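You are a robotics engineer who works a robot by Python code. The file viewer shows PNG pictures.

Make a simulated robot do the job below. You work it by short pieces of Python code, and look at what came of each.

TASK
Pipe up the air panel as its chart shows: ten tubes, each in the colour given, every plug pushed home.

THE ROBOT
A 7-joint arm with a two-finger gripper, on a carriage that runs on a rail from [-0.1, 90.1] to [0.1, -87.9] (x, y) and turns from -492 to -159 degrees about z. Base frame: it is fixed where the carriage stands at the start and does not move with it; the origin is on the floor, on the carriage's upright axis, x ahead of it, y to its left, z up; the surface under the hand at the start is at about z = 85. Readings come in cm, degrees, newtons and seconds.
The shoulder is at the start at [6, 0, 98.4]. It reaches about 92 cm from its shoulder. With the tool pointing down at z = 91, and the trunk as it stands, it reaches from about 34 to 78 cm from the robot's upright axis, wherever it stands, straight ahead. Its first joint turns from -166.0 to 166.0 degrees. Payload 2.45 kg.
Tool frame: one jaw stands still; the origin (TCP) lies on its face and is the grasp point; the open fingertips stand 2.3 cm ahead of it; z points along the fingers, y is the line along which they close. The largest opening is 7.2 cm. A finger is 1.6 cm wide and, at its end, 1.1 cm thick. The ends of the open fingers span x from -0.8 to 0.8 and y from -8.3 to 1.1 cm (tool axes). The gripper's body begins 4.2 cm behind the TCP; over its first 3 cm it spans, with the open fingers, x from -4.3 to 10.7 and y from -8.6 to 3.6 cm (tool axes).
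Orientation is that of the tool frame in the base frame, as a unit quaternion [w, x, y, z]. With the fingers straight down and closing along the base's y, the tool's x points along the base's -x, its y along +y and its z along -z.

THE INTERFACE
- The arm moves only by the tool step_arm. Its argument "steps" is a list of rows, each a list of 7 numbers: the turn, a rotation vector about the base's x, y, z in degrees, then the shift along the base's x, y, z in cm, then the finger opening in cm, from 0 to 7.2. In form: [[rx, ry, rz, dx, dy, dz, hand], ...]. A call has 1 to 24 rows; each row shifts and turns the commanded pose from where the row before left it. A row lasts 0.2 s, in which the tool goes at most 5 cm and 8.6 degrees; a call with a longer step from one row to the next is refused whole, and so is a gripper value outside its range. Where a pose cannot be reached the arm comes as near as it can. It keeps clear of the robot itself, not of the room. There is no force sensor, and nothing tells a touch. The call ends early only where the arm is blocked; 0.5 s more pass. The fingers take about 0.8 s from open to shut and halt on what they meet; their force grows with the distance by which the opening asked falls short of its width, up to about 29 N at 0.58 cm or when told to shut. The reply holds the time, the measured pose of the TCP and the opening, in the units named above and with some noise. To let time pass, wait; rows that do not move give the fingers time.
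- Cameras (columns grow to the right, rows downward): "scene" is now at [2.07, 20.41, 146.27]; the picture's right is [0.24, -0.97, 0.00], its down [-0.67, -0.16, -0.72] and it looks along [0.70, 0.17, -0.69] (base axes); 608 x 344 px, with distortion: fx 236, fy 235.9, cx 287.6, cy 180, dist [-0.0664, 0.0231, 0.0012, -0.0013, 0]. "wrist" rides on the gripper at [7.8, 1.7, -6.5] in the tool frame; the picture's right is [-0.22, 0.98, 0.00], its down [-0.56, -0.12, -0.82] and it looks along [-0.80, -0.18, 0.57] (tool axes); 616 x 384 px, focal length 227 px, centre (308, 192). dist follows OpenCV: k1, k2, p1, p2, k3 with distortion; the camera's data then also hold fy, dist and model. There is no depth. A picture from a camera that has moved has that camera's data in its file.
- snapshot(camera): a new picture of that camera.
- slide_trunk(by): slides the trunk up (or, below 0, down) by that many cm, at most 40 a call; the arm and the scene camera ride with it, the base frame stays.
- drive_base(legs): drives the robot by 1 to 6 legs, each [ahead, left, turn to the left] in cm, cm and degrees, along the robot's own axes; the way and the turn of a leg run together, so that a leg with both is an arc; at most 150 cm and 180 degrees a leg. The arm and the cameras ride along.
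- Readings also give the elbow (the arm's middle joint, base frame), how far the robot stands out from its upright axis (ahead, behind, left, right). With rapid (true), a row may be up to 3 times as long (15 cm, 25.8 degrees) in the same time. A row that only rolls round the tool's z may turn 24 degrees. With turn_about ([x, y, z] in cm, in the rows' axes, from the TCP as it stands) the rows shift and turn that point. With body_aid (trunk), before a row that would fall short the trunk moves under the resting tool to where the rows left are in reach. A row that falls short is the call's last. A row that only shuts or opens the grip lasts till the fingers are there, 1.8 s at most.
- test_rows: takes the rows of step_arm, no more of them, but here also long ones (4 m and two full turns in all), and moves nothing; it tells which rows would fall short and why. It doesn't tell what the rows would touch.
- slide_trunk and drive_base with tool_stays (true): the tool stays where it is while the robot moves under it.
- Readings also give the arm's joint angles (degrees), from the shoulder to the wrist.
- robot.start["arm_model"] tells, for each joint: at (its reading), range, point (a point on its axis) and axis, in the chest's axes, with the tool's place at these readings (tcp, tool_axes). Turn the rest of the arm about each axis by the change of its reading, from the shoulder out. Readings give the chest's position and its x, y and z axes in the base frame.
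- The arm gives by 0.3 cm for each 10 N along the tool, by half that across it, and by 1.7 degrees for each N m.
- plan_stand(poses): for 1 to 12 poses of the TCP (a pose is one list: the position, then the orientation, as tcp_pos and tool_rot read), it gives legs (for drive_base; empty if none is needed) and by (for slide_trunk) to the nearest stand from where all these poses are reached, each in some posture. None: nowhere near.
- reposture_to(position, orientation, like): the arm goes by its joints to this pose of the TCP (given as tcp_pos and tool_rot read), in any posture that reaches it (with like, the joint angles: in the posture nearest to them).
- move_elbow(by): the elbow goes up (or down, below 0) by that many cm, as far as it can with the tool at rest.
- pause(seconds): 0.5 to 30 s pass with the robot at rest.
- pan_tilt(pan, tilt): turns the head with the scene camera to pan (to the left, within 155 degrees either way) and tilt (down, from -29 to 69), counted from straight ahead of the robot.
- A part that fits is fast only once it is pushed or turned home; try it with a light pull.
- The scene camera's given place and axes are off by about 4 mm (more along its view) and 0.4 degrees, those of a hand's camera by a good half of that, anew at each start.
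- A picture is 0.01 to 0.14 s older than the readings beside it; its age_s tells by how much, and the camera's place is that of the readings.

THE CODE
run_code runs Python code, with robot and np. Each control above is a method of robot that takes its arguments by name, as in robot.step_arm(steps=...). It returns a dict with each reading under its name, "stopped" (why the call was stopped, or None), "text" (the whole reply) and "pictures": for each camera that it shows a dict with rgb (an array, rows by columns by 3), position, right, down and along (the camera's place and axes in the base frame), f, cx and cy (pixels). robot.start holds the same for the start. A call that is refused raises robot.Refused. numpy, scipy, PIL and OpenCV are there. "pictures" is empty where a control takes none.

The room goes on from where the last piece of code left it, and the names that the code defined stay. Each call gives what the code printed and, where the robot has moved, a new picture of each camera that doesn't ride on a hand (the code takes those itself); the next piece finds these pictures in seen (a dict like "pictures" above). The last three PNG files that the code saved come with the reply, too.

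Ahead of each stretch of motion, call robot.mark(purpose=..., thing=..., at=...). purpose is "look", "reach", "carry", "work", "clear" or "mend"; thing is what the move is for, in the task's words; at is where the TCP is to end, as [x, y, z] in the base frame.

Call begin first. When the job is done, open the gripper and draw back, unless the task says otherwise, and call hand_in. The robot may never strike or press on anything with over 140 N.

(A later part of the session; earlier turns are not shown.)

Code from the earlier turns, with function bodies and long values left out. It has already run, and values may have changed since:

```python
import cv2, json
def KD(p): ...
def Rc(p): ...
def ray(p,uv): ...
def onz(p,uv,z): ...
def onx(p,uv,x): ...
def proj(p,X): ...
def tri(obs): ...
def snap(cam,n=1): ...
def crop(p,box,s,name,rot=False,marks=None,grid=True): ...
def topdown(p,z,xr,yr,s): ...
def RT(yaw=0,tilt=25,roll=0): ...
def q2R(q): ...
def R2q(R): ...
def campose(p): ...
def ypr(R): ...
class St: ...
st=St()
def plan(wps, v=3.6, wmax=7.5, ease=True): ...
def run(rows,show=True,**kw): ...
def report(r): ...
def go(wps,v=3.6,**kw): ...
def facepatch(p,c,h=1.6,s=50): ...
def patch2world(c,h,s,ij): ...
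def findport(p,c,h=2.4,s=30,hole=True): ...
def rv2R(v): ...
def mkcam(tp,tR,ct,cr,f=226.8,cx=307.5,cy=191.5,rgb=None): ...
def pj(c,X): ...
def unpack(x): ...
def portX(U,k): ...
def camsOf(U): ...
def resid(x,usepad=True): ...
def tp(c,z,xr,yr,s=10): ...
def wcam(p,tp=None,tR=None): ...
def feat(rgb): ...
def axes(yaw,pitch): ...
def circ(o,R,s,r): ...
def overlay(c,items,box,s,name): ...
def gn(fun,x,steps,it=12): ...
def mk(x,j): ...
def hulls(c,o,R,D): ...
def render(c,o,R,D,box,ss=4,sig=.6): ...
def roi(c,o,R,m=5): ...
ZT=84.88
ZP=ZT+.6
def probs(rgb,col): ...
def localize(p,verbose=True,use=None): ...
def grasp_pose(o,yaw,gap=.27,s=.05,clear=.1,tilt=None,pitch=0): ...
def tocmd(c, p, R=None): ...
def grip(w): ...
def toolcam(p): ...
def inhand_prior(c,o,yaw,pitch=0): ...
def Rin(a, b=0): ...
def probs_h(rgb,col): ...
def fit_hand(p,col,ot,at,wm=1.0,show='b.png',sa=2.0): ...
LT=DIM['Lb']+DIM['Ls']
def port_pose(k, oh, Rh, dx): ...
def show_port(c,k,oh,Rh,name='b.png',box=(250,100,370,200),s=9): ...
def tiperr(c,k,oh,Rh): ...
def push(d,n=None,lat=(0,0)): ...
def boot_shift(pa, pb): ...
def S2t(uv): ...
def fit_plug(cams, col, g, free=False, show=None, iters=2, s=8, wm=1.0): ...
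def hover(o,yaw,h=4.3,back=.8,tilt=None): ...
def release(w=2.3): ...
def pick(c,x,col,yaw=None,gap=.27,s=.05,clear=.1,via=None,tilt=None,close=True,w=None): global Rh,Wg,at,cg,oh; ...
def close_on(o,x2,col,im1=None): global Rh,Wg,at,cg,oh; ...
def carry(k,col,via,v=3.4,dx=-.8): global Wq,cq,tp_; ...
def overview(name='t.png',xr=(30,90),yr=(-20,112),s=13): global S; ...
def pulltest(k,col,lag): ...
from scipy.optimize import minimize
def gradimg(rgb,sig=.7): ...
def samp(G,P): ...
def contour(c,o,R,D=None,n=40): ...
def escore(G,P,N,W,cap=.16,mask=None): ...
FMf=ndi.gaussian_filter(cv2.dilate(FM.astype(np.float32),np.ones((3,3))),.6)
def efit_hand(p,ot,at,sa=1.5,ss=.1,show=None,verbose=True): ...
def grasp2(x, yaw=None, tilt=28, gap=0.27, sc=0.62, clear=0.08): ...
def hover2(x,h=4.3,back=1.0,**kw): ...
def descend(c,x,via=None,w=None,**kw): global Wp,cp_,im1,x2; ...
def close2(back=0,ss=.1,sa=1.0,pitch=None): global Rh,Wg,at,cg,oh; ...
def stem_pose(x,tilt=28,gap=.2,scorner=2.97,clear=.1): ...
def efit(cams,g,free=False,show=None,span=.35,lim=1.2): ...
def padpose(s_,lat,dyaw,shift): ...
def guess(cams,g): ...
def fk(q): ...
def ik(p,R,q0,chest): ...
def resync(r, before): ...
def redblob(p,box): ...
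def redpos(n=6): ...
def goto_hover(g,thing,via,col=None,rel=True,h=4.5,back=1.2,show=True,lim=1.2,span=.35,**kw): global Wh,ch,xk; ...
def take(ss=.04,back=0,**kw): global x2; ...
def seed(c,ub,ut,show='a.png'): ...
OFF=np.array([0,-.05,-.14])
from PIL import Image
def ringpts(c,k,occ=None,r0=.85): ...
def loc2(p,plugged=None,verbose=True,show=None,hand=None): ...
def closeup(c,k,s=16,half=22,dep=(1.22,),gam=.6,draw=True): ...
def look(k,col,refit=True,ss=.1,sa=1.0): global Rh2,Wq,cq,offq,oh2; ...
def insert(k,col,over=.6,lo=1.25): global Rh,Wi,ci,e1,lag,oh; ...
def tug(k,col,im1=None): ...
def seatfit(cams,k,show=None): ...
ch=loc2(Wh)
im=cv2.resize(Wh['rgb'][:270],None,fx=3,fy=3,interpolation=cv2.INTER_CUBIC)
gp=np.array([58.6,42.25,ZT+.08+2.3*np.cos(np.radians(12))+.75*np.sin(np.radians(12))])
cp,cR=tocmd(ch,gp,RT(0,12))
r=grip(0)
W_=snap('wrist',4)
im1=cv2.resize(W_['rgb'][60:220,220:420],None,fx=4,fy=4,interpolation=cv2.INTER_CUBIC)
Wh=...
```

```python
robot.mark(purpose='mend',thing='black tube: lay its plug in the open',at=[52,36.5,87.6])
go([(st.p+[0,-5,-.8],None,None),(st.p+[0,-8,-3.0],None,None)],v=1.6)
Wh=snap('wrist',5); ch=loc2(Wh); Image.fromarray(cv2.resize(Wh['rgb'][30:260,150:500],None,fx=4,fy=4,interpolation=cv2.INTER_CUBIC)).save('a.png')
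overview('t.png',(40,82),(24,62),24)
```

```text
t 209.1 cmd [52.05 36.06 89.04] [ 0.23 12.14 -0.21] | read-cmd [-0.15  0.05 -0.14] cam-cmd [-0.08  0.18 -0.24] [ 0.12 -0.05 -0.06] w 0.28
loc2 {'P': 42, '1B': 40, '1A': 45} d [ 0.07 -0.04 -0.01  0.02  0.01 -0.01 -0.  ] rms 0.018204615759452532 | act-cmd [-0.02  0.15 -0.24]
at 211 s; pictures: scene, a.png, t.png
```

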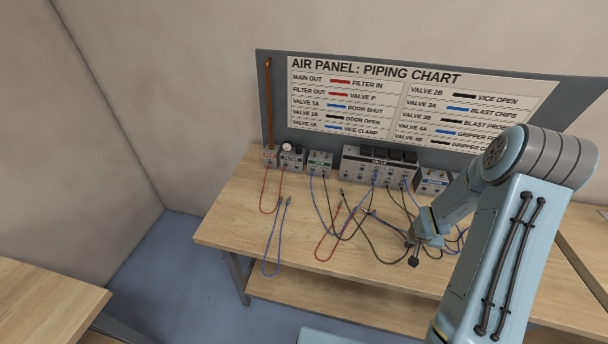

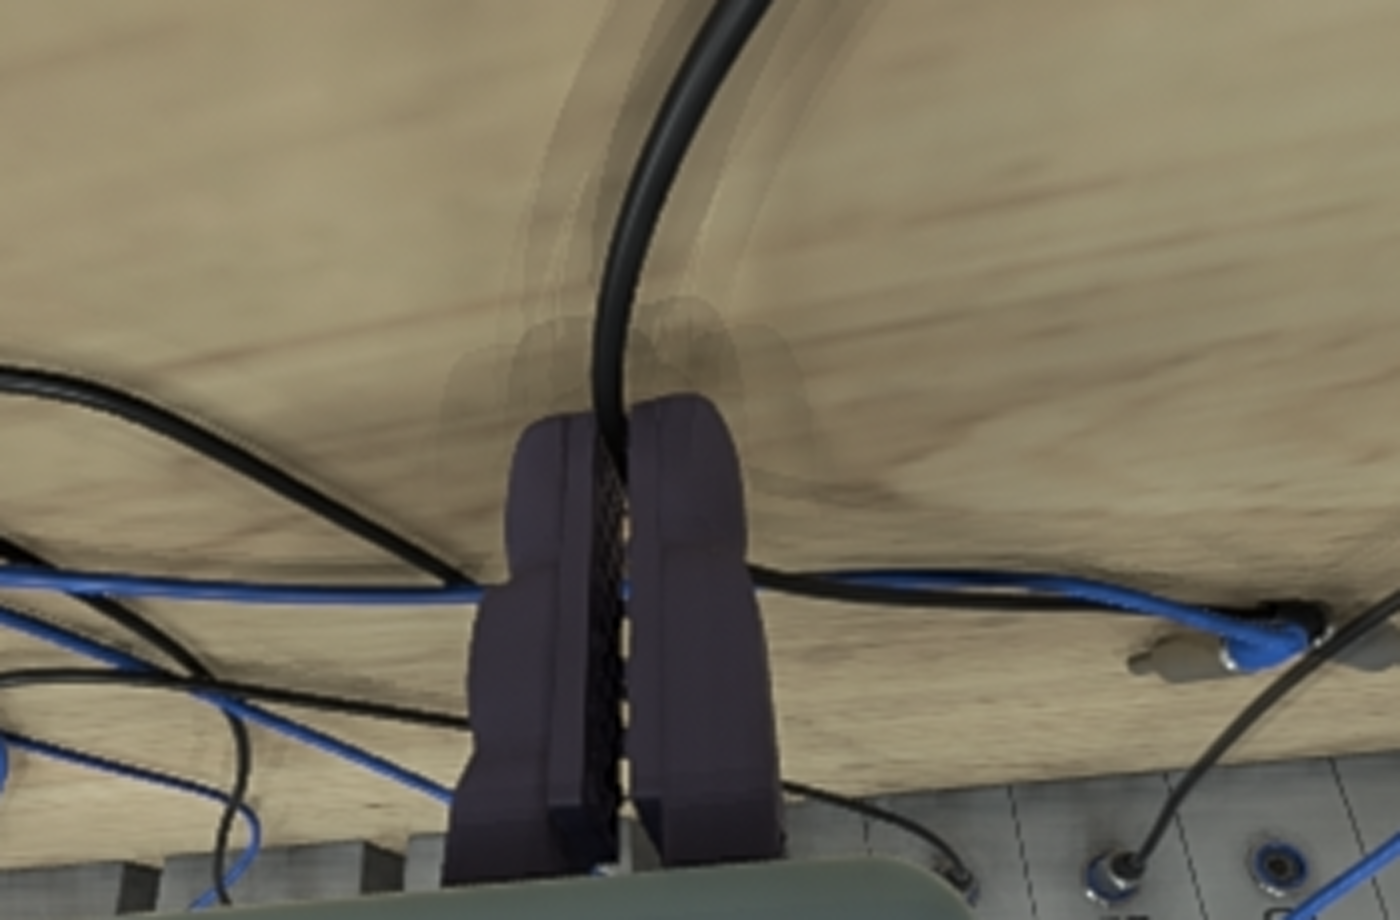

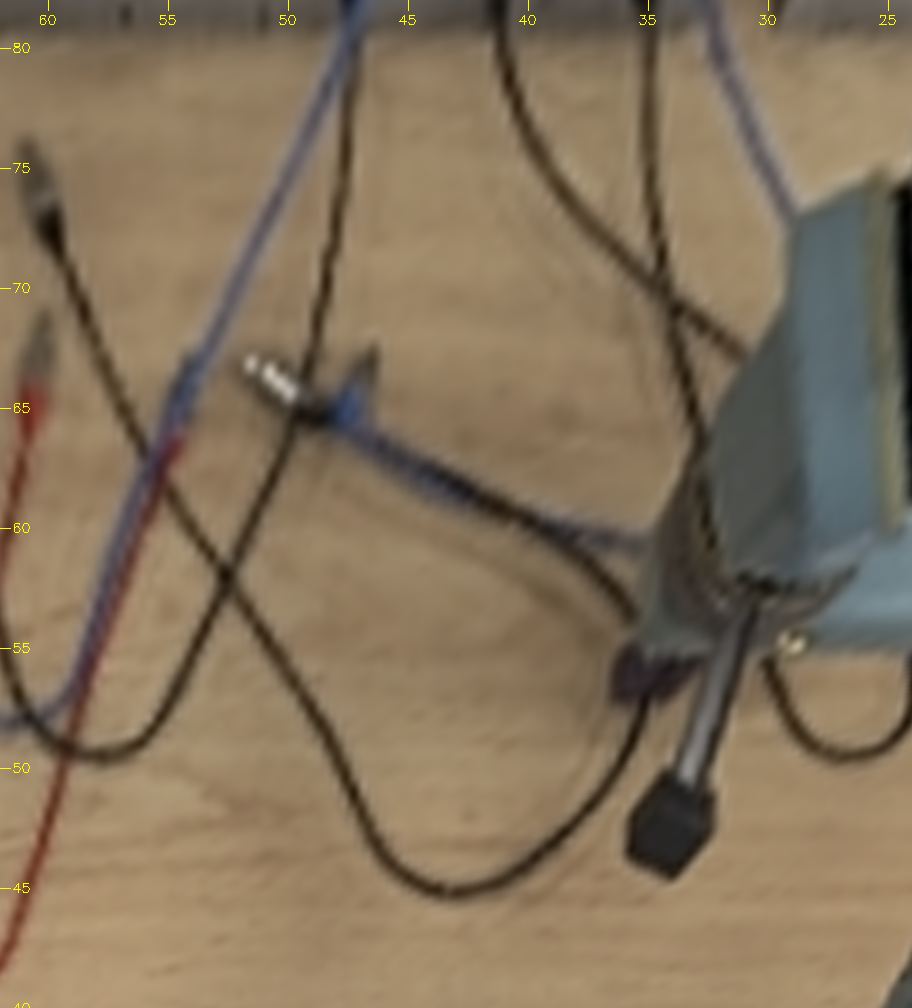

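```python
robot.mark(purpose='mend',thing='black tube: pull its plug through the twist',at=[49,31.5,90.5])
go([(st.p+[-3,-4.6,1.8],RT(18,12),None)],v=1.3)
Wh=snap('wrist',5); ch=loc2(Wh); Image.fromarray(cv2.resize(Wh['rgb'][30:260,150:500],None,fx=4,fy=4,interpolation=cv2.INTER_CUBIC)).save('a.png')
overview('t.png',(40,82),(24,62),24)
```

```text
t 212.5 cmd [49.05 31.46 90.84] [18. 12. -0.] | read-cmd [-0.09  0.06 -0.1 ] cam-cmd [ 0.03  0.03 -0.14] [-0.23  0.03 -0.15] w 0.28
loc2 {'FOUT': 25, 'P': 17, '1B': 19, '1A': 31} d [-0.05 -0.02 -0.05  0.    0.03  0.02  0.  ] rms 0.027088058908930193 | act-cmd [-0.01  0.01 -0.19]
at 213 s; pictures: scene, a.png, t.png
```

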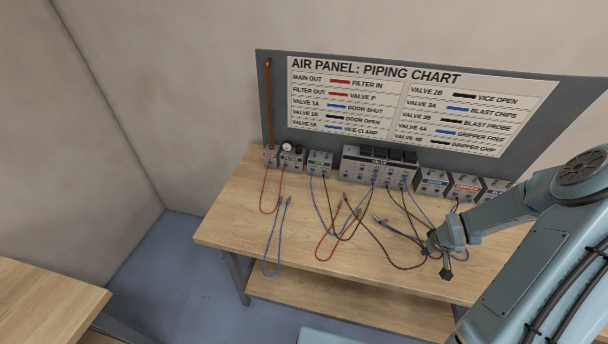

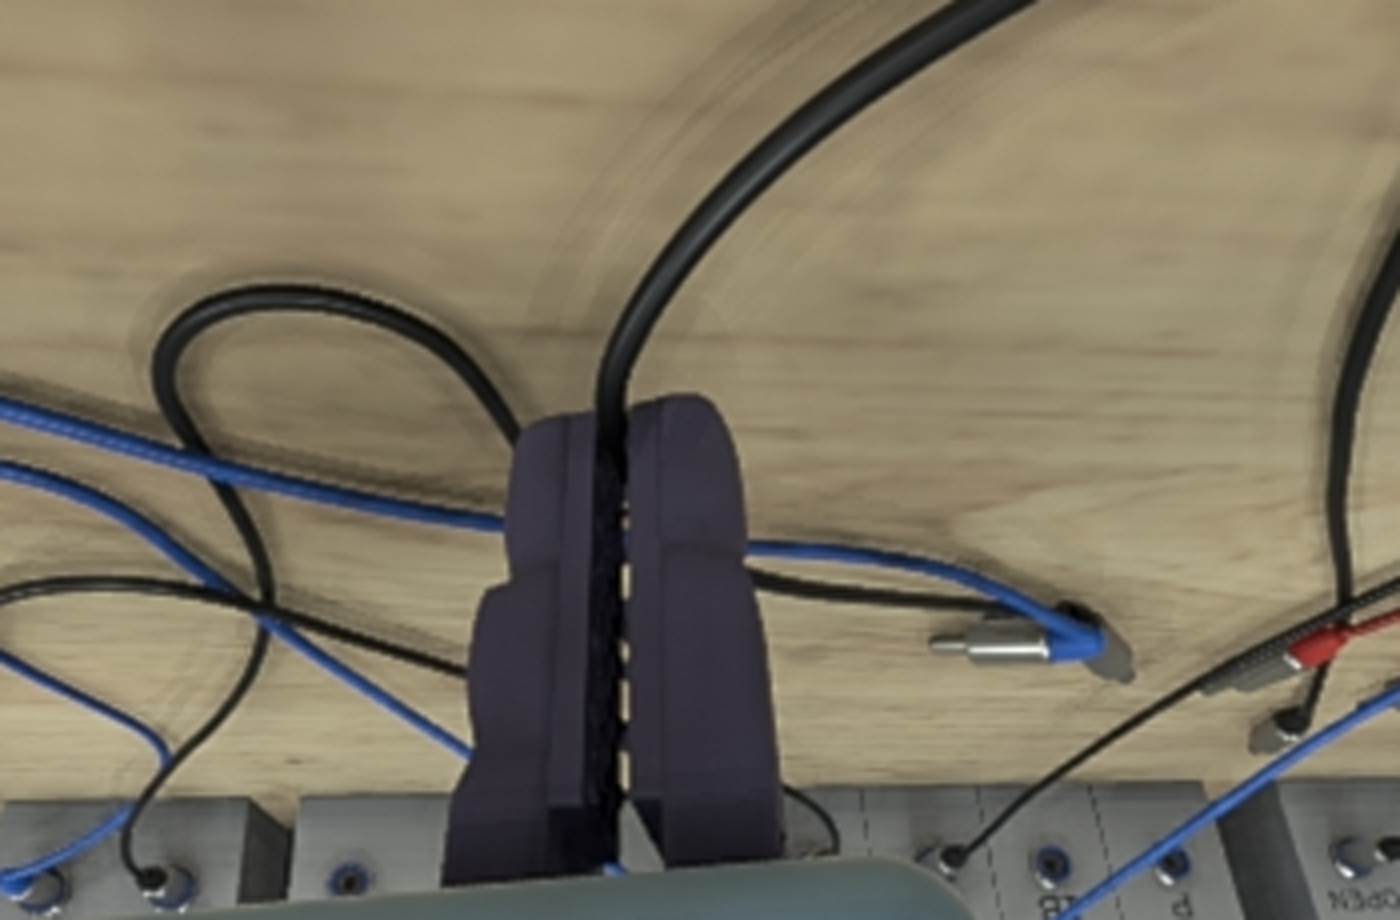

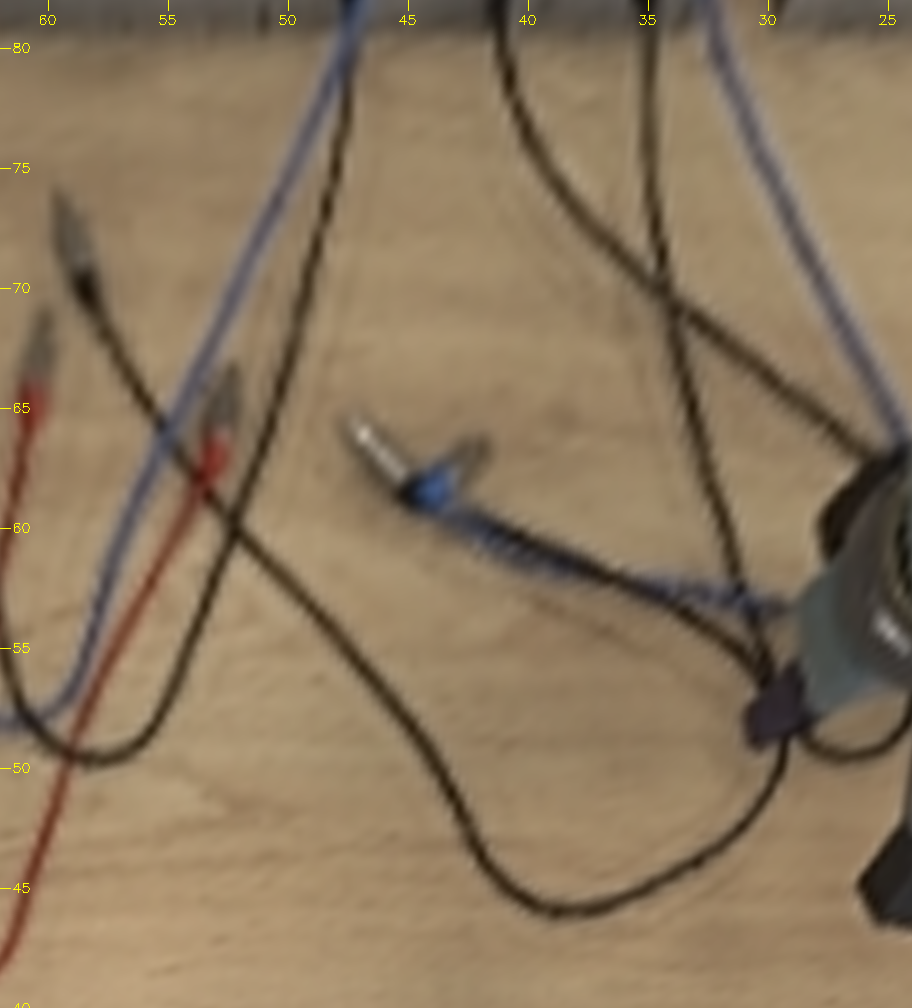

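```python
f4=lambda u,v:np.array([150+(u+.5)/4-.5,30+(v+.5)/4-.5])
xb=seed(ch,f4(1050,645),f4(932,642),None); xkb=seed(ch,f4(1088,635),f4(1130,678),None)
robot.mark(purpose='clear',thing='black tube',at=[50,32.5,88.5])
go([(st.p+[.6,1.0,-2.3],None,None)],v=2,show=False); run([[0,0,0,0,0,0,2.3]],show=False)
goto_hover(list(xb[:3]),'blue tube plug lying over the black tube',via=[(st.p+[0,.4,3],None)],rel=False)
```

```text
efit [  62.69   46.08 -115.08   85.48    0.  ] -127.4
efit [62.38 45.39 59.31 85.48  0.  ] -60.2
t 218.9 cmd [64.05 46.87 91.98] [-115.08   28.      0.  ] | read-cmd [-0.28  0.16 -0.2 ] cam-cmd [ 0.03  0.14 -0.31] [ 0.12 -0.04  0.07] w 2.27
loc [] d [0. 0. 0. 0. 0. 0.] res [] | act-cmd [ 0.03  0.14 -0.31] [ 0.12 -0.04  0.07]
efit [  63.33   46.38 -125.12   85.48    0.  ] -86.5
at 219 s; pictures: scene, a.png
```

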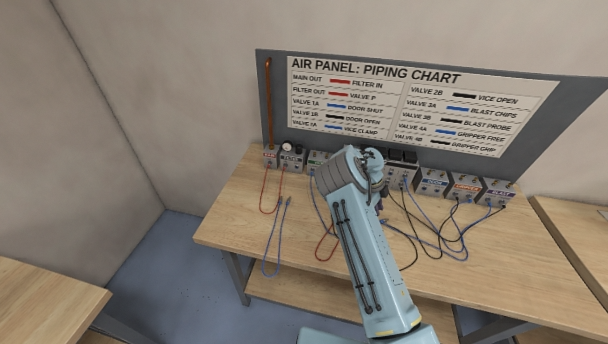

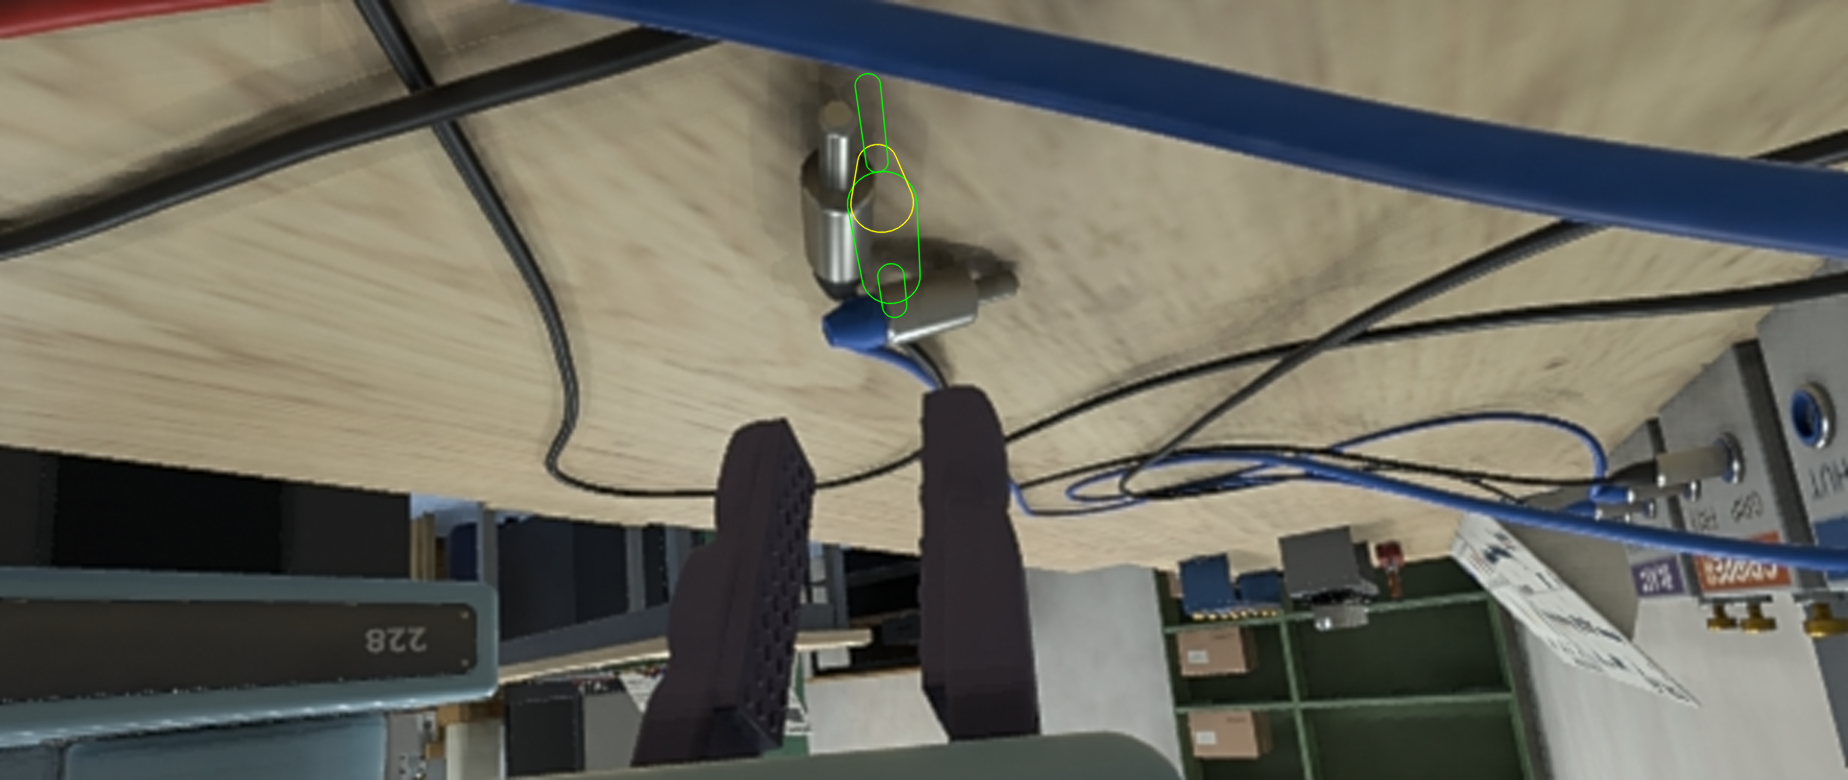

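```python
f3=lambda u,v:np.array([(u+.5)/3-.5,(v+.5)/3-.5])
Wh=snap('wrist',8); ch=wcam(Wh)
tip=onz(ch,f3(1012,285),ZT+.42); print('tip',tip)
for z in(85.5,85.8,86.1,86.4,86.7):
    o=onz(ch,f3(888,322),z); print(z,o,np.linalg.norm(o-tip), onz(ch,f3(828,332),z+.2))
print('K2b tip',onz(ch,f3(836,115),ZP),'o',onz(ch,f3(838,268),ZP))
def efit5(c,x,show=None):
    x=np.array(x,float)
    pose=lambda v:(np.array([v[0],v[1],v[3]]),axes(v[2],v[4]))
    for sig,sp in((1.5,.15),(.8,.06)):
        G=gradimg(c['rgb'],sig)*(sig/.8)
        def f(v):
            o,R=pose(v); low=min((o+R[:,0]*2.3)[2]-.6*np.cos(np.radians(v[4])),(o+R[:,0]*LT)[2]-.28,o[2]-.6)
            return -escore(G,*contour(c,o,R),mask=FMf)+.5*((low-ZT)/.04)**2
        x=minimize(f,x,method='Nelder-Mead',options=dict(initial_simplex=np.vstack([x,x+np.diag([sp,sp,sp*25,sp,sp*25])]),xatol=.005,fatol=.01,maxfev=900)).x
    print('fit5',x); return x
o=onz(ch,f3(888,322),86.0); d=tip-o
xb=efit5(ch,[o[0],o[1],np.degrees(np.arctan2(d[1],d[0])),86.0,-12])
xkb=seed(ch,f3(838,268),f3(836,115),None)
overlay(ch,[(np.array([x[0],x[1],x[3]]),axes(x[2],x[4])) for x in(xb,xkb)],(240,20,360,150),8,'a.png');
```

```text
tip [63.55 41.93 85.3 ]
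85.5 [60.75 43.05 85.5 ] 3.0223272016701133 [59.7  44.05 85.7 ]
85.8 [61.09 43.51 85.8 ] 2.968330070534107 [60.09 44.48 86.  ]
86.1 [61.42 43.96 86.1 ] 3.0502616573632486 [60.47 44.91 86.3 ]
86.4 [61.75 44.41 86.4 ] 3.2578827520623403 [60.85 45.33 86.6 ]
86.7 [62.09 44.87 86.7 ] 3.5693269605139326 [61.23 45.76 86.9 ]
K2b tip [64.07 48.34 85.48] o [61.42 45.49 85.48]
fit5 [ 61.15  44.21 -44.04  86.03 -14.88]
efit [61.34 45.35 47.61 85.48  0.  ] -151.0
at 219 s; pictures: a.png
```

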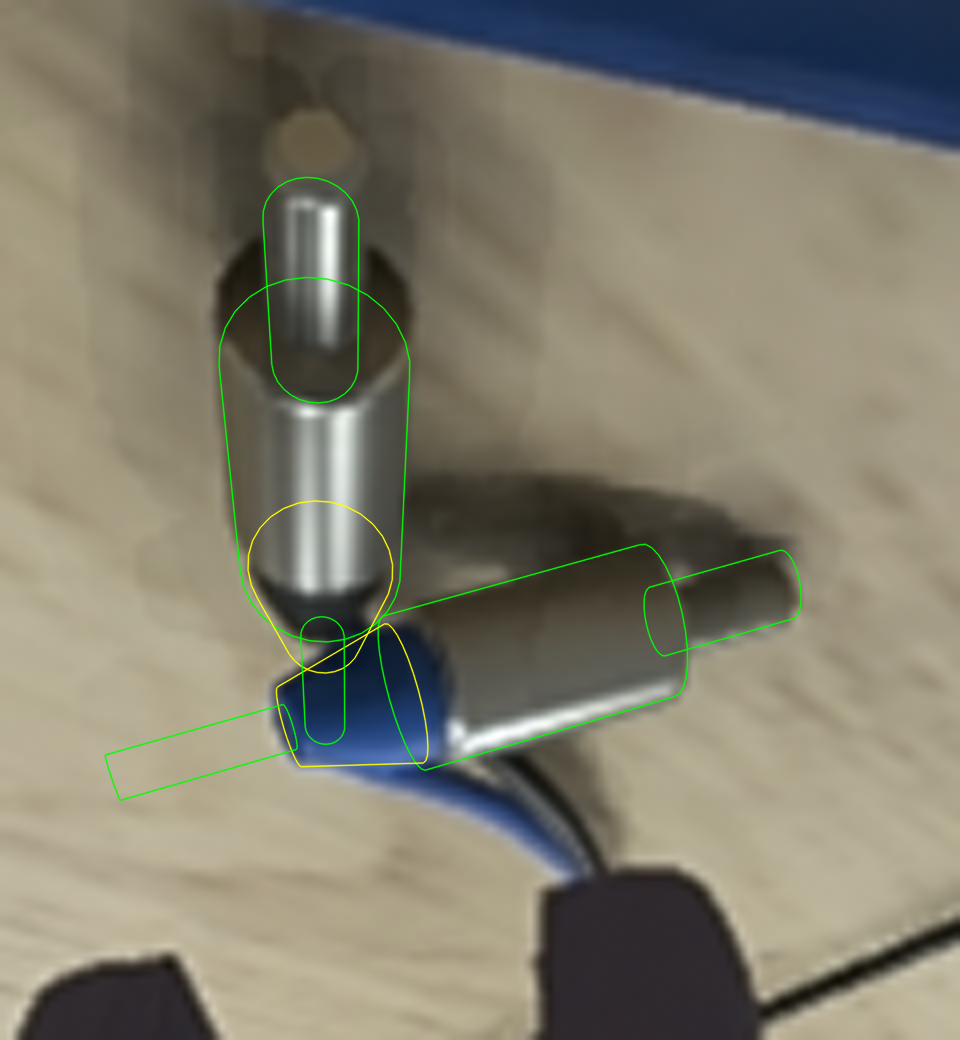

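```python
xb0=np.array([61.3,44.07,-44,86.0,-15]); ub=axes(xb0[2],0)[:,0]
gx=np.array([xb0[0],xb0[1],xb0[2],ZP+.12,0])
gp,gR=grasp2(gx,sc=1.45,gap=.35); hp=gp+[0,0,4.3]-ub*1.0
robot.mark(purpose='mend',thing='blue tube plug: lift it off the black tube',at=gp.round(1).tolist())
go([((st.p+hp)/2+[0,0,1.2],RT(-80,28),None),(hp-OFF,gR,None)])
Wh=snap('wrist',6); ch=loc2(Wh); xb=efit5(ch,xb0); xkb=efit([ch],[61.5,45.6,47])
overlay(ch,[(np.array([x[0],x[1],x[3]]),axes(x[2],x[4])) for x in(xb,xkb)],(0,0,616,260),3,'a.png')
overview('t.png',(40,82),(24,62),24)
```

```text
t 221.6 cmd [61.77 45.06 91.9 ] [-44.  28.  -0.] | read-cmd [-0.2   0.06 -0.24] cam-cmd [-0.1   0.12 -0.31] [-0.1  -0.    0.05] w 2.27
loc2 {'3A': 45} d [ 0.05  0.1  -0.   -0.    0.    0.01  0.02] rms 0.00994365592867745 | act-cmd [-0.05  0.22 -0.31]
fit5 [ 61.57  44.29 -49.38  86.04 -14.72]
efit [61.92 45.84 45.78 85.48  0.  ] -239.5
at 222 s; pictures: scene, a.png, t.png
```

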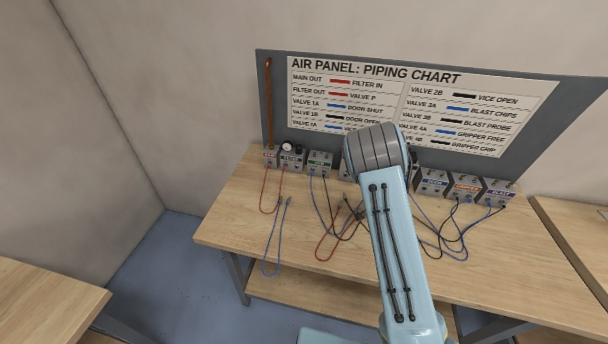

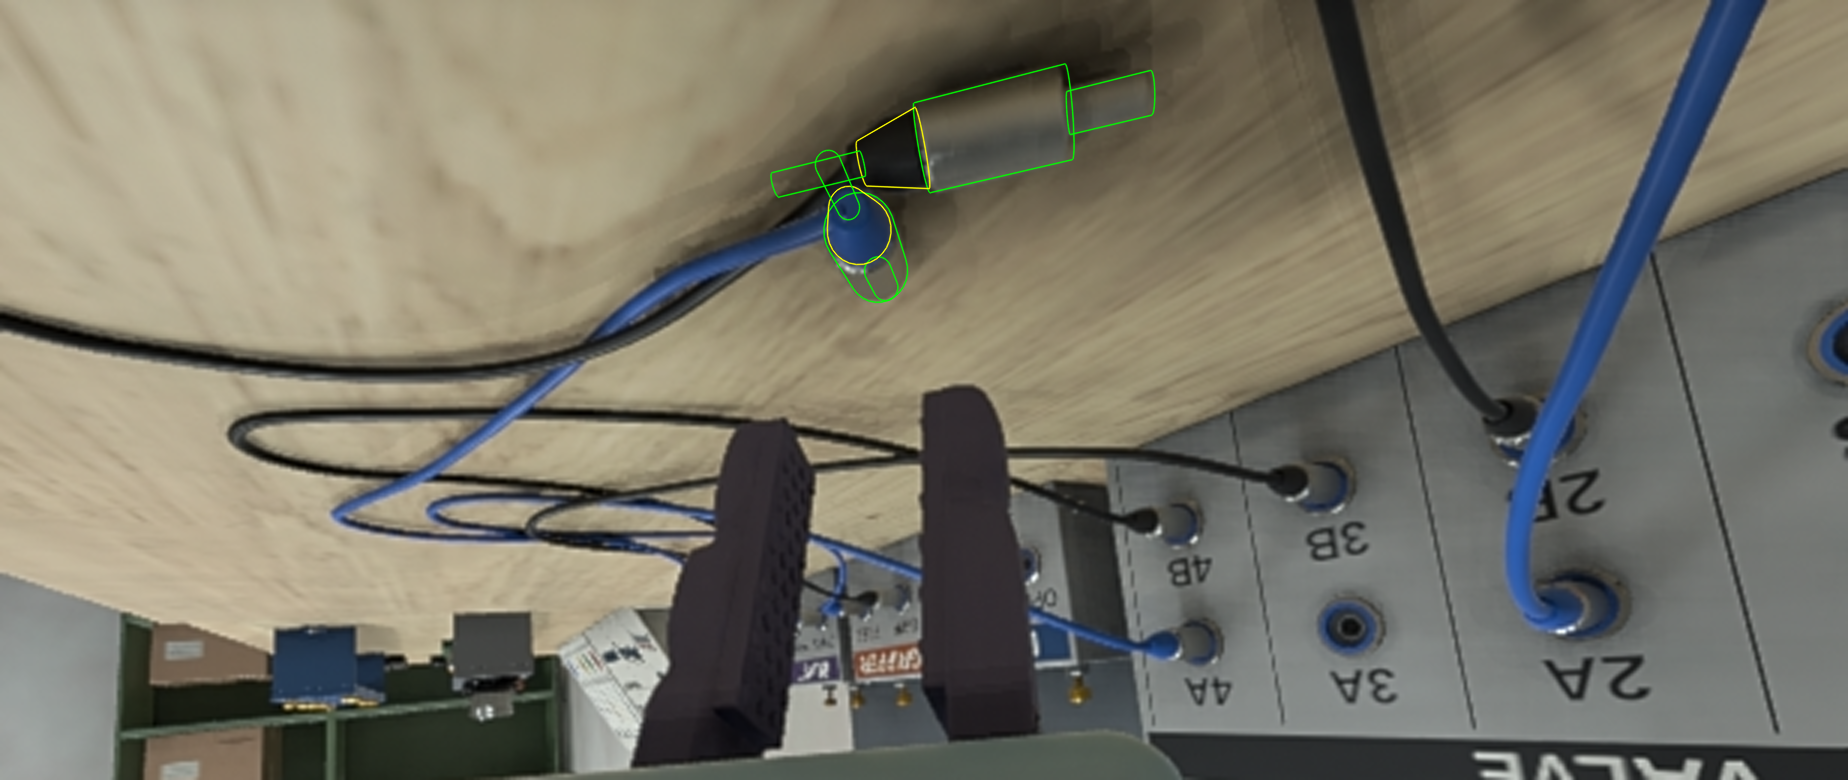

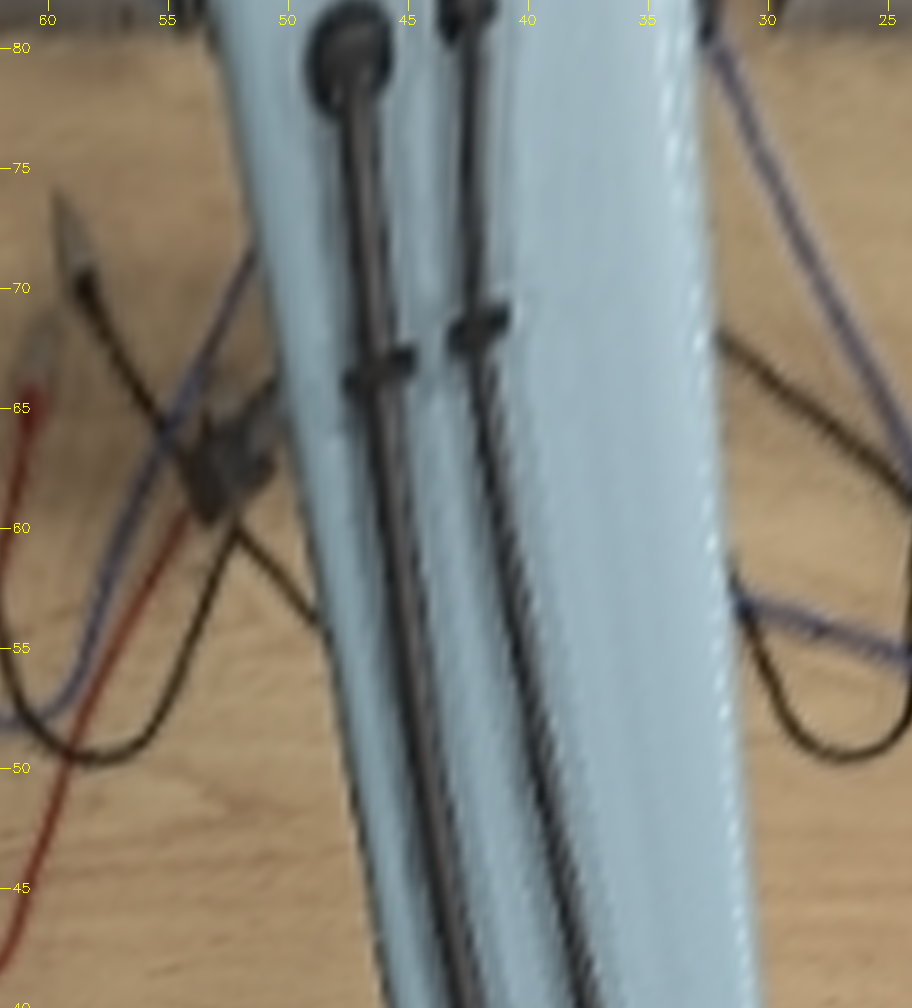

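```python
A=axes(-47,0); o=np.array([61.52,44.24,86.0])
for n,uv,zs in [('blue',(800,232),(86.0,86.3)),('blue',(740,252),(85.8,86.3)),('blue',(680,280),(85.6,86.1)),('cross',(590,350),(85.3,85.8)),('blue',(480,435),(85.3,)),('blue',(340,515),(85.1,)),('black',(790,215),(85.3,)),('black',(740,270),(85.4,85.9)),('black',(680,305),(85.5,86)),('black',(500,370),(85.4,)),('black',(300,365),(85.2,)),('black',(10,322),(85.1,))]:
    for z in zs:
        X=onz(ch,f3(*uv),z); print(n,uv,X,'s,lat',(A.T@(X-o))[:2])
```

```text
blue (800, 232) [60.71 43.76 86.  ] s,lat [-0.2  -0.92]
blue (800, 232) [60.51 44.15 86.3 ] s,lat [-0.62 -0.8 ]
blue (740, 252) [60.1  42.51 85.8 ] s,lat [ 0.3  -2.22]
blue (740, 252) [59.82 43.21 86.3 ] s,lat [-0.41 -1.95]
blue (680, 280) [59.48 40.87 85.6 ] s,lat [ 1.08 -3.79]
blue (680, 280) [59.24 41.66 86.1 ] s,lat [ 0.34 -3.43]
cross (590, 350) [58.52 36.61 85.3 ] s,lat [ 3.54 -7.4 ]
cross (590, 350) [58.35 37.63 85.8 ] s,lat [ 2.67 -6.83]
blue (480, 435) [56.51 29.78 85.3 ] s,lat [  7.16 -13.53]
blue (340, 515) [52.07 17.85 85.1 ] s,lat [ 12.85 -24.91]
black (790, 215) [60.82 43.23 85.3 ] s,lat [ 0.26 -1.21]
black (740, 270) [60.53 41.38 85.4 ] s,lat [ 1.42 -2.67]
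black (740, 270) [60.23 42.12 85.9 ] s,lat [ 0.67 -2.39]
black (680, 305) [59.78 39.79 85.5 ] s,lat [ 2.07 -4.31]
black (680, 305) [59.52 40.63 86.  ] s,lat [ 1.27 -3.92]
black (500, 370) [56.76 34.97 85.4 ] s,lat [ 3.54 -9.81]
black (300, 365) [52.88 33.25 85.2 ] s,lat [  2.15 -13.81]
black (10, 322) [48.66 33.37 85.1 ] s,lat [ -0.82 -16.82]
at 222 s; pictures: none, as the robot has not moved
```

```python
gx=np.array([61.52,44.24,-47,ZP+.08,0])
gp,gR=grasp2(gx,sc=1.75,gap=.33,tilt=19); cp,cR=tocmd(ch,gp,gR); print(gp)
go([(cp+[0,0,2.0],cR,None),(cp,cR,None)],v=1.8)
W_=snap('wrist',4); im1=cv2.resize(W_['rgb'][70:200,220:370],None,fx=6,fy=6,interpolation=cv2.INTER_CUBIC)
r=grip(0)
W_=snap('wrist',4); im2=cv2.resize(W_['rgb'][70:200,220:370],None,fx=6,fy=6,interpolation=cv2.INTER_CUBIC)
Image.fromarray(np.hstack([im1,im2])).save('g.png')
```

```text
[62.95 44.14 87.46]
t 223.0 cmd [63.   43.92 87.77] [-46.92  19.    -0.04] | read-cmd [-0.2   0.05 -0.13] cam-cmd [ 0.    0.19 -0.1 ] [ 0.04  0.16 -0.04] w 2.27
t 223.7 cmd [63.   43.92 87.77] [-46.92  19.    -0.04] | read-cmd [-0.2   0.05 -0.13] cam-cmd [ 0.01  0.19 -0.1 ] [ 0.04  0.17 -0.03] w 1.17
at 224 s; pictures: scene, g.png
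```

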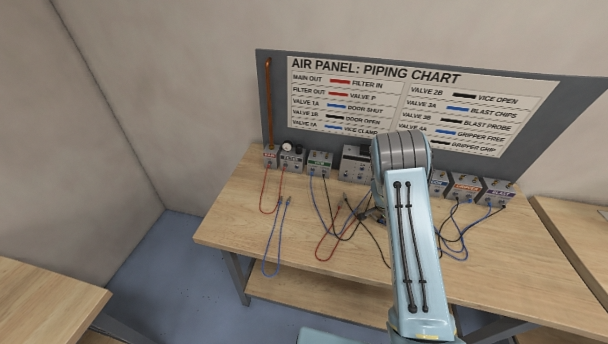

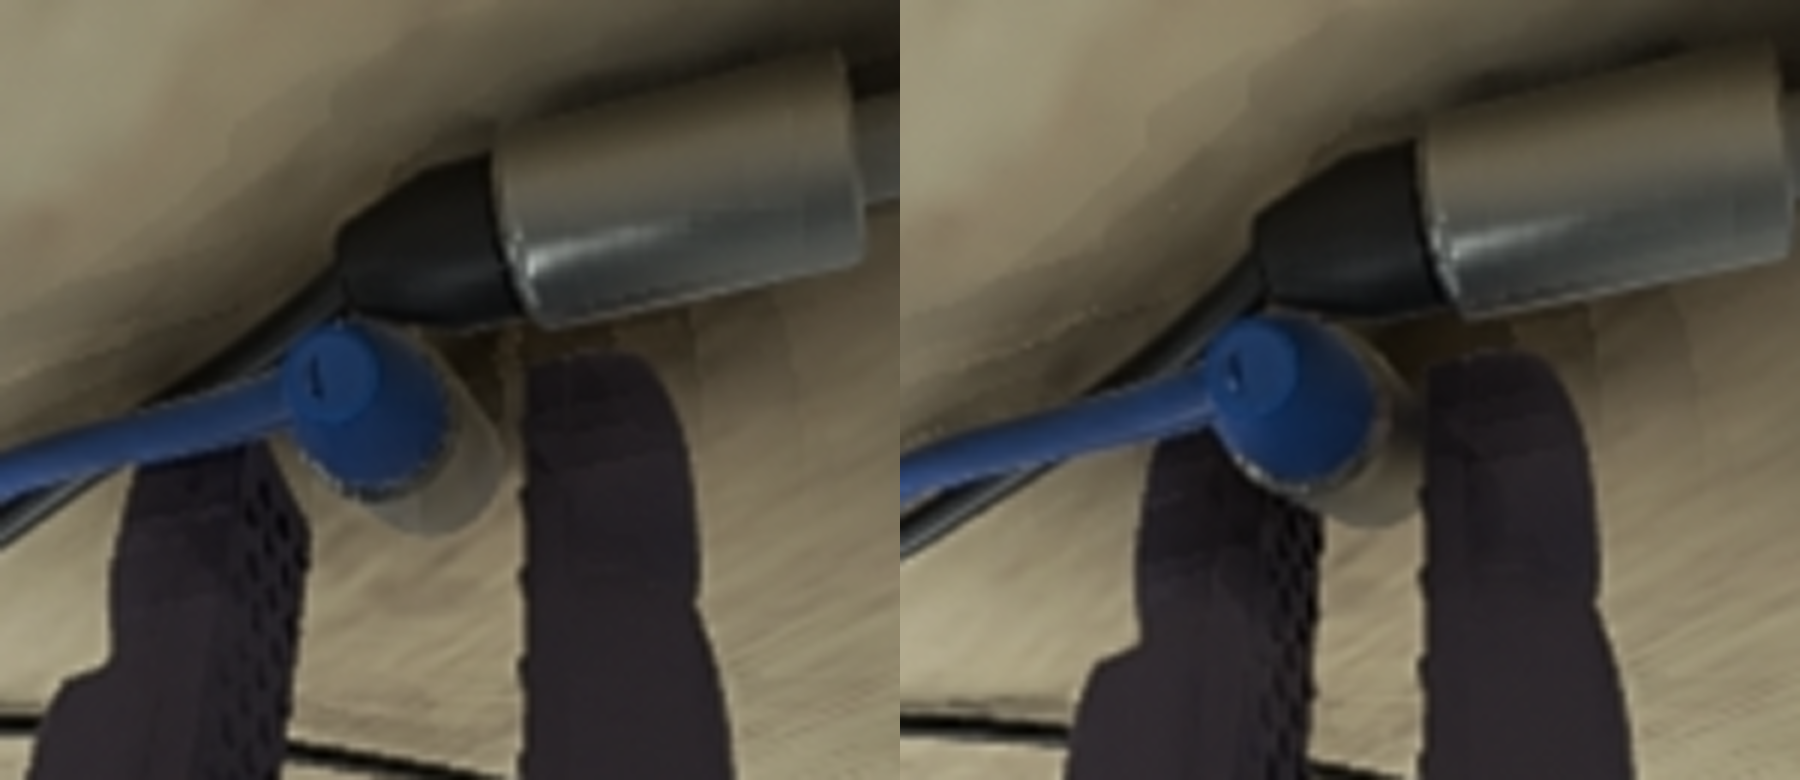

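```python
tp0,tR0=campose(W_); ot=tR0.T@(np.array([61.62,44.32,86.04])-tp0); Rw=tR0.T@axes(-47,-15)
o3,R3=efit_hand(W_,np.array([ot[0],-.7,ot[2]]),np.degrees(np.arctan2(Rw[2,0],-Rw[0,0])),sa=2,ss=.15)
Rt=RT(30,32); dirw=Rt@R3[:,0]; print('pitch',np.degrees(np.arcsin(dirw[2])))
zo=ZP+.08-min(0,dirw[2]*2.3); tgt=np.array([55.3,41.0,zo])-Rt@o3
low=tgt[2]+(Rt@[.75,0,2.3])[2]-ZT; print(tgt,low)
tgt[2]+=max(0,.12-low); off=np.array([0,.15,-.15])
robot.mark(purpose='mend',thing='blue tube plug: lay it beside the black tube',at=tgt.round(1).tolist())
go([(st.p+[-.3,.2,1.9],None,None),((st.p+tgt)/2+[-.5,1,2.4],RT(-10,26),None),(tgt-off+[0,0,1.6],Rt,None),(tgt-off,Rt,None)],v=2)
W_=snap('wrist',4); Image.fromarray(cv2.resize(W_['rgb'][:260],None,fx=3,fy=3,interpolation=cv2.INTER_CUBIC)).save('a.png')
overview('t.png',(40,82),(24,62),24)
```

```text
ehand [-0.27  0.01  0.1   0.91  0.2 ] -149.3 o [ 1.74 -0.69  0.95] tip [-1.14 -0.68  2.98]
pitch -3.081223013567579
[55.79 42.09 87.41] 0.18633072143046547
t 227.0 cmd [55.79 41.94 87.56] [30. 32.  0.] | read-cmd [-0.12 -0.01  0.03] cam-cmd [-0.01  0.02 -0.15] [-0.22 -0.06  0.04] w 1.17
at 227 s; pictures: scene, a.png, t.png
```

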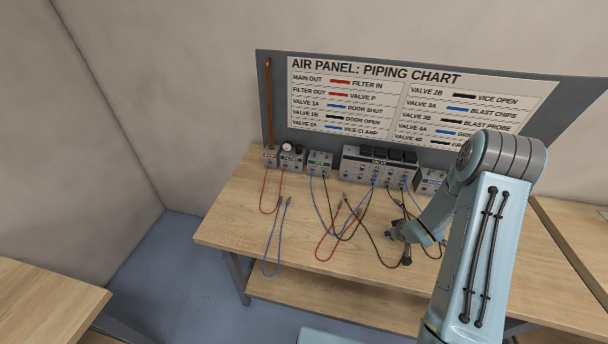

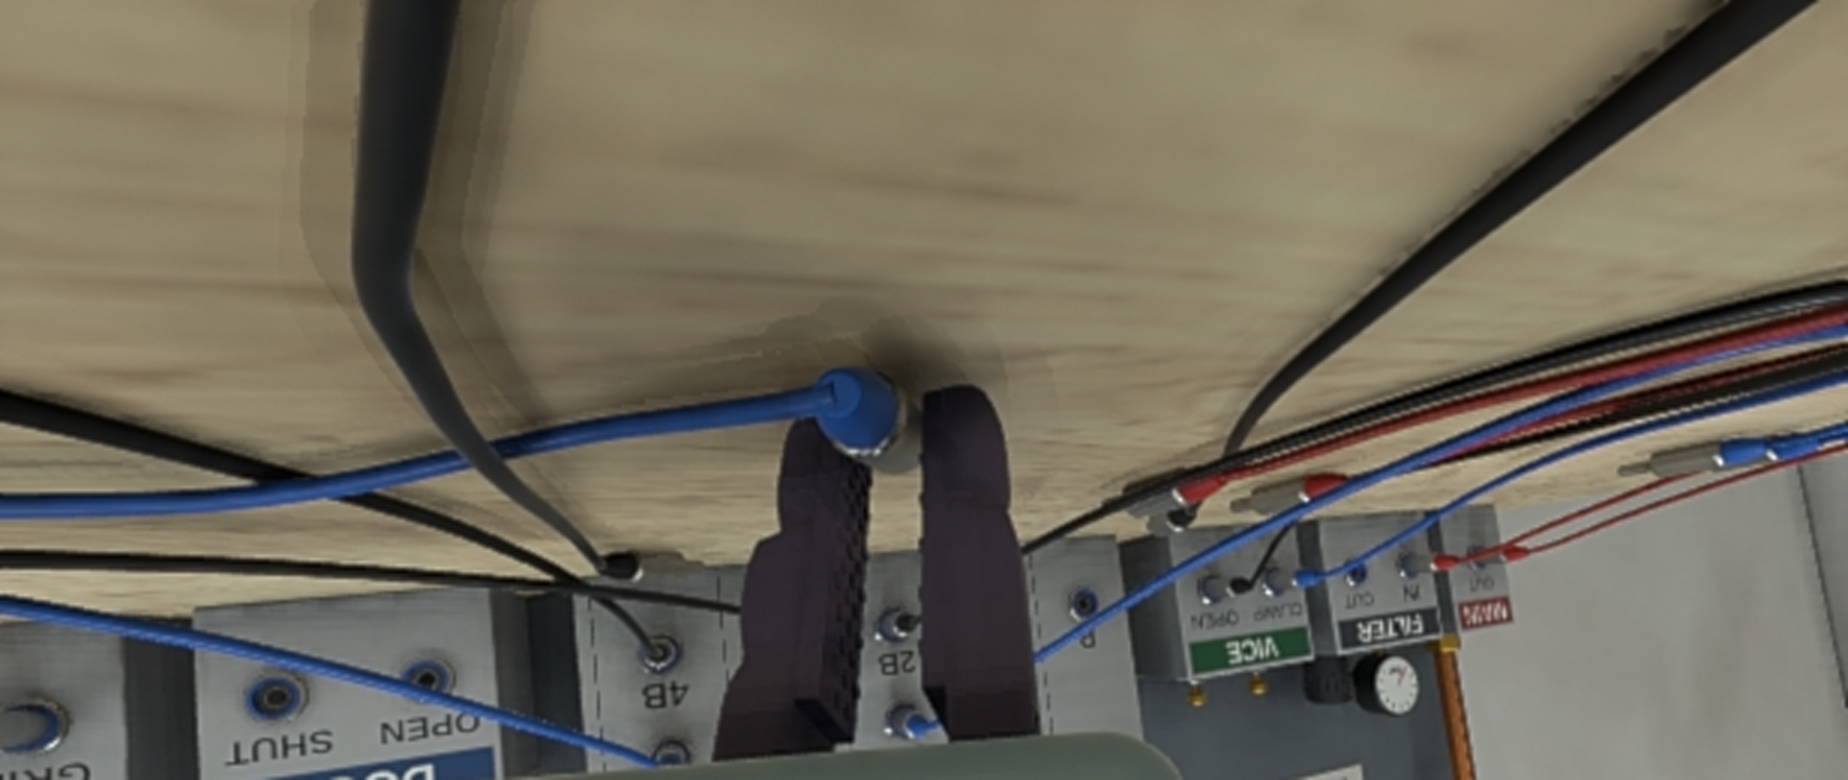

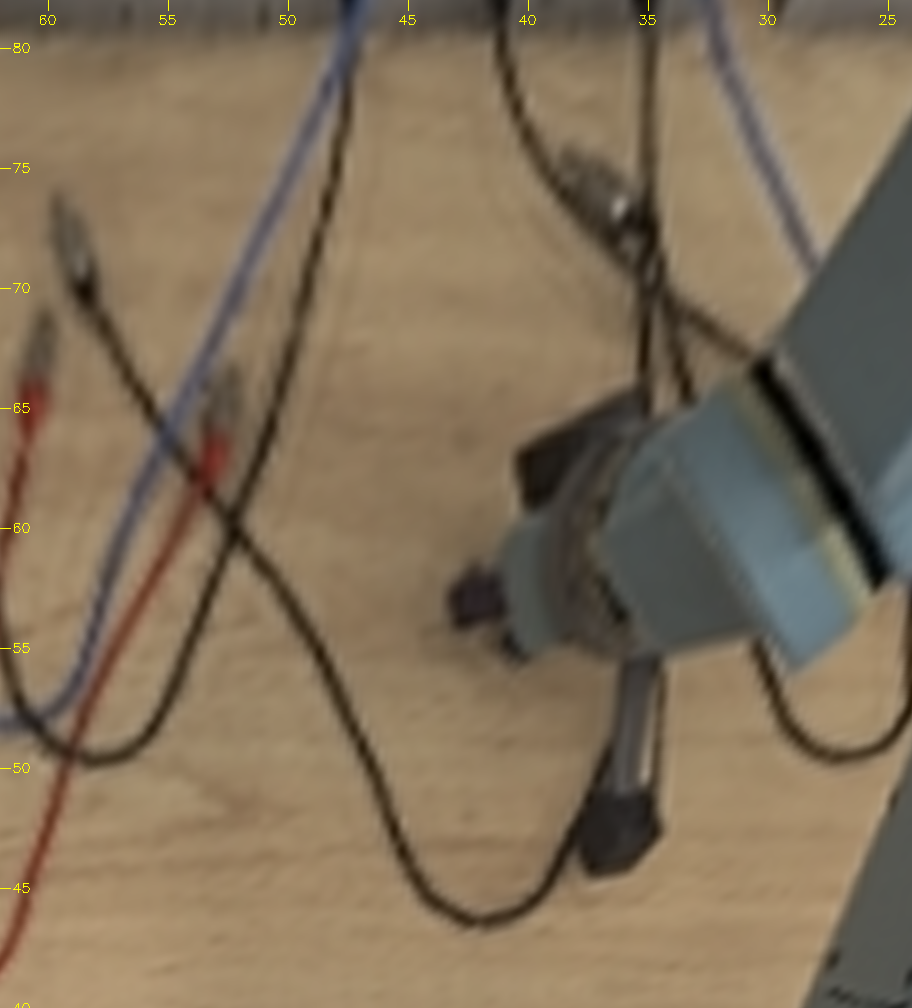

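```python
c_=loc2(W_)
for uv,z in [((380,280),85.3),((480,460),85.5),((540,515),85.3),((600,562),85.4),((640,566),85.5),((680,562),85.5)]: print(uv,onz(c_,f3(*uv),z))
robot.mark(purpose='clear',thing='blue tube plug',at=(st.p+[0,.2,3]).round(1).tolist())
run([[0,0,0,0,0,0,1.75]],show=False)
robot.mark(purpose='mend',thing='black tube: pinch it behind its plug',at=[62.5,36,87.4])
go([(st.p+[-.15,.2,1.0],None,None),(st.p+[.6,-.3,3.2],RT(24,28),None),(np.array([61.8,36.2,91.0]),RT(0,12),None)])
Wh=snap('wrist',6); ch=loc2(Wh); 
im=cv2.resize(Wh['rgb'][:270],None,fx=3,fy=3,interpolation=cv2.INTER_CUBIC)
for x in range(58,68,1):
    for y in (34,35,36,37):
        q=(pj(ch,[x,y,ZT+.25])[0]+.5)*3; cv2.circle(im,tuple(q.astype(int)),2,(0,255,0) if y!=35 else (255,0,255),-1)
    cv2.putText(im,str(x),tuple((q+[8,4]).astype(int)),0,.5,(0,255,0))
Image.fromarray(im).save('a.png')
overview('t.png',(40,82),(24,62),24)
```

```text
loc2 {'FOUT': 21, 'P': 17, 'DOPEN': 33, 'SHUT': 45} d [-0.11 -0.11 -0.06 -0.07  0.01 -0.07  0.  ] rms 0.020420946554293128 | act-cmd [-0.12 -0.09 -0.21]
(380, 280) [52.63 36.05 85.3 ]
(480, 460) [57.74 35.46 85.5 ]
(540, 515) [63.44 35.21 85.3 ]
(600, 562) [72.24 35.43 85.4 ]
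(640, 566) [73.58 36.65 85.5 ]
(680, 562) [73.29 38.08 85.5 ]
t 230.0 cmd [61.8 36.2 91. ] [ 0. 12. -0.] | read-cmd [-0.35 -0.25 -0.09] cam-cmd [-0.12 -0.08  0.04] [-0.02 -0.01  0.24] w 1.74
loc2 {'P': 45, '1B': 45, '1A': 45, '3A': 35, 'DOPEN': 24} d [-0.02  0.   -0.12 -0.08 -0.01  0.07  0.  ] rms 0.015907388542515635 | act-cmd [-0.14 -0.08 -0.08]
at 230 s; pictures: scene, a.png, t.png
```

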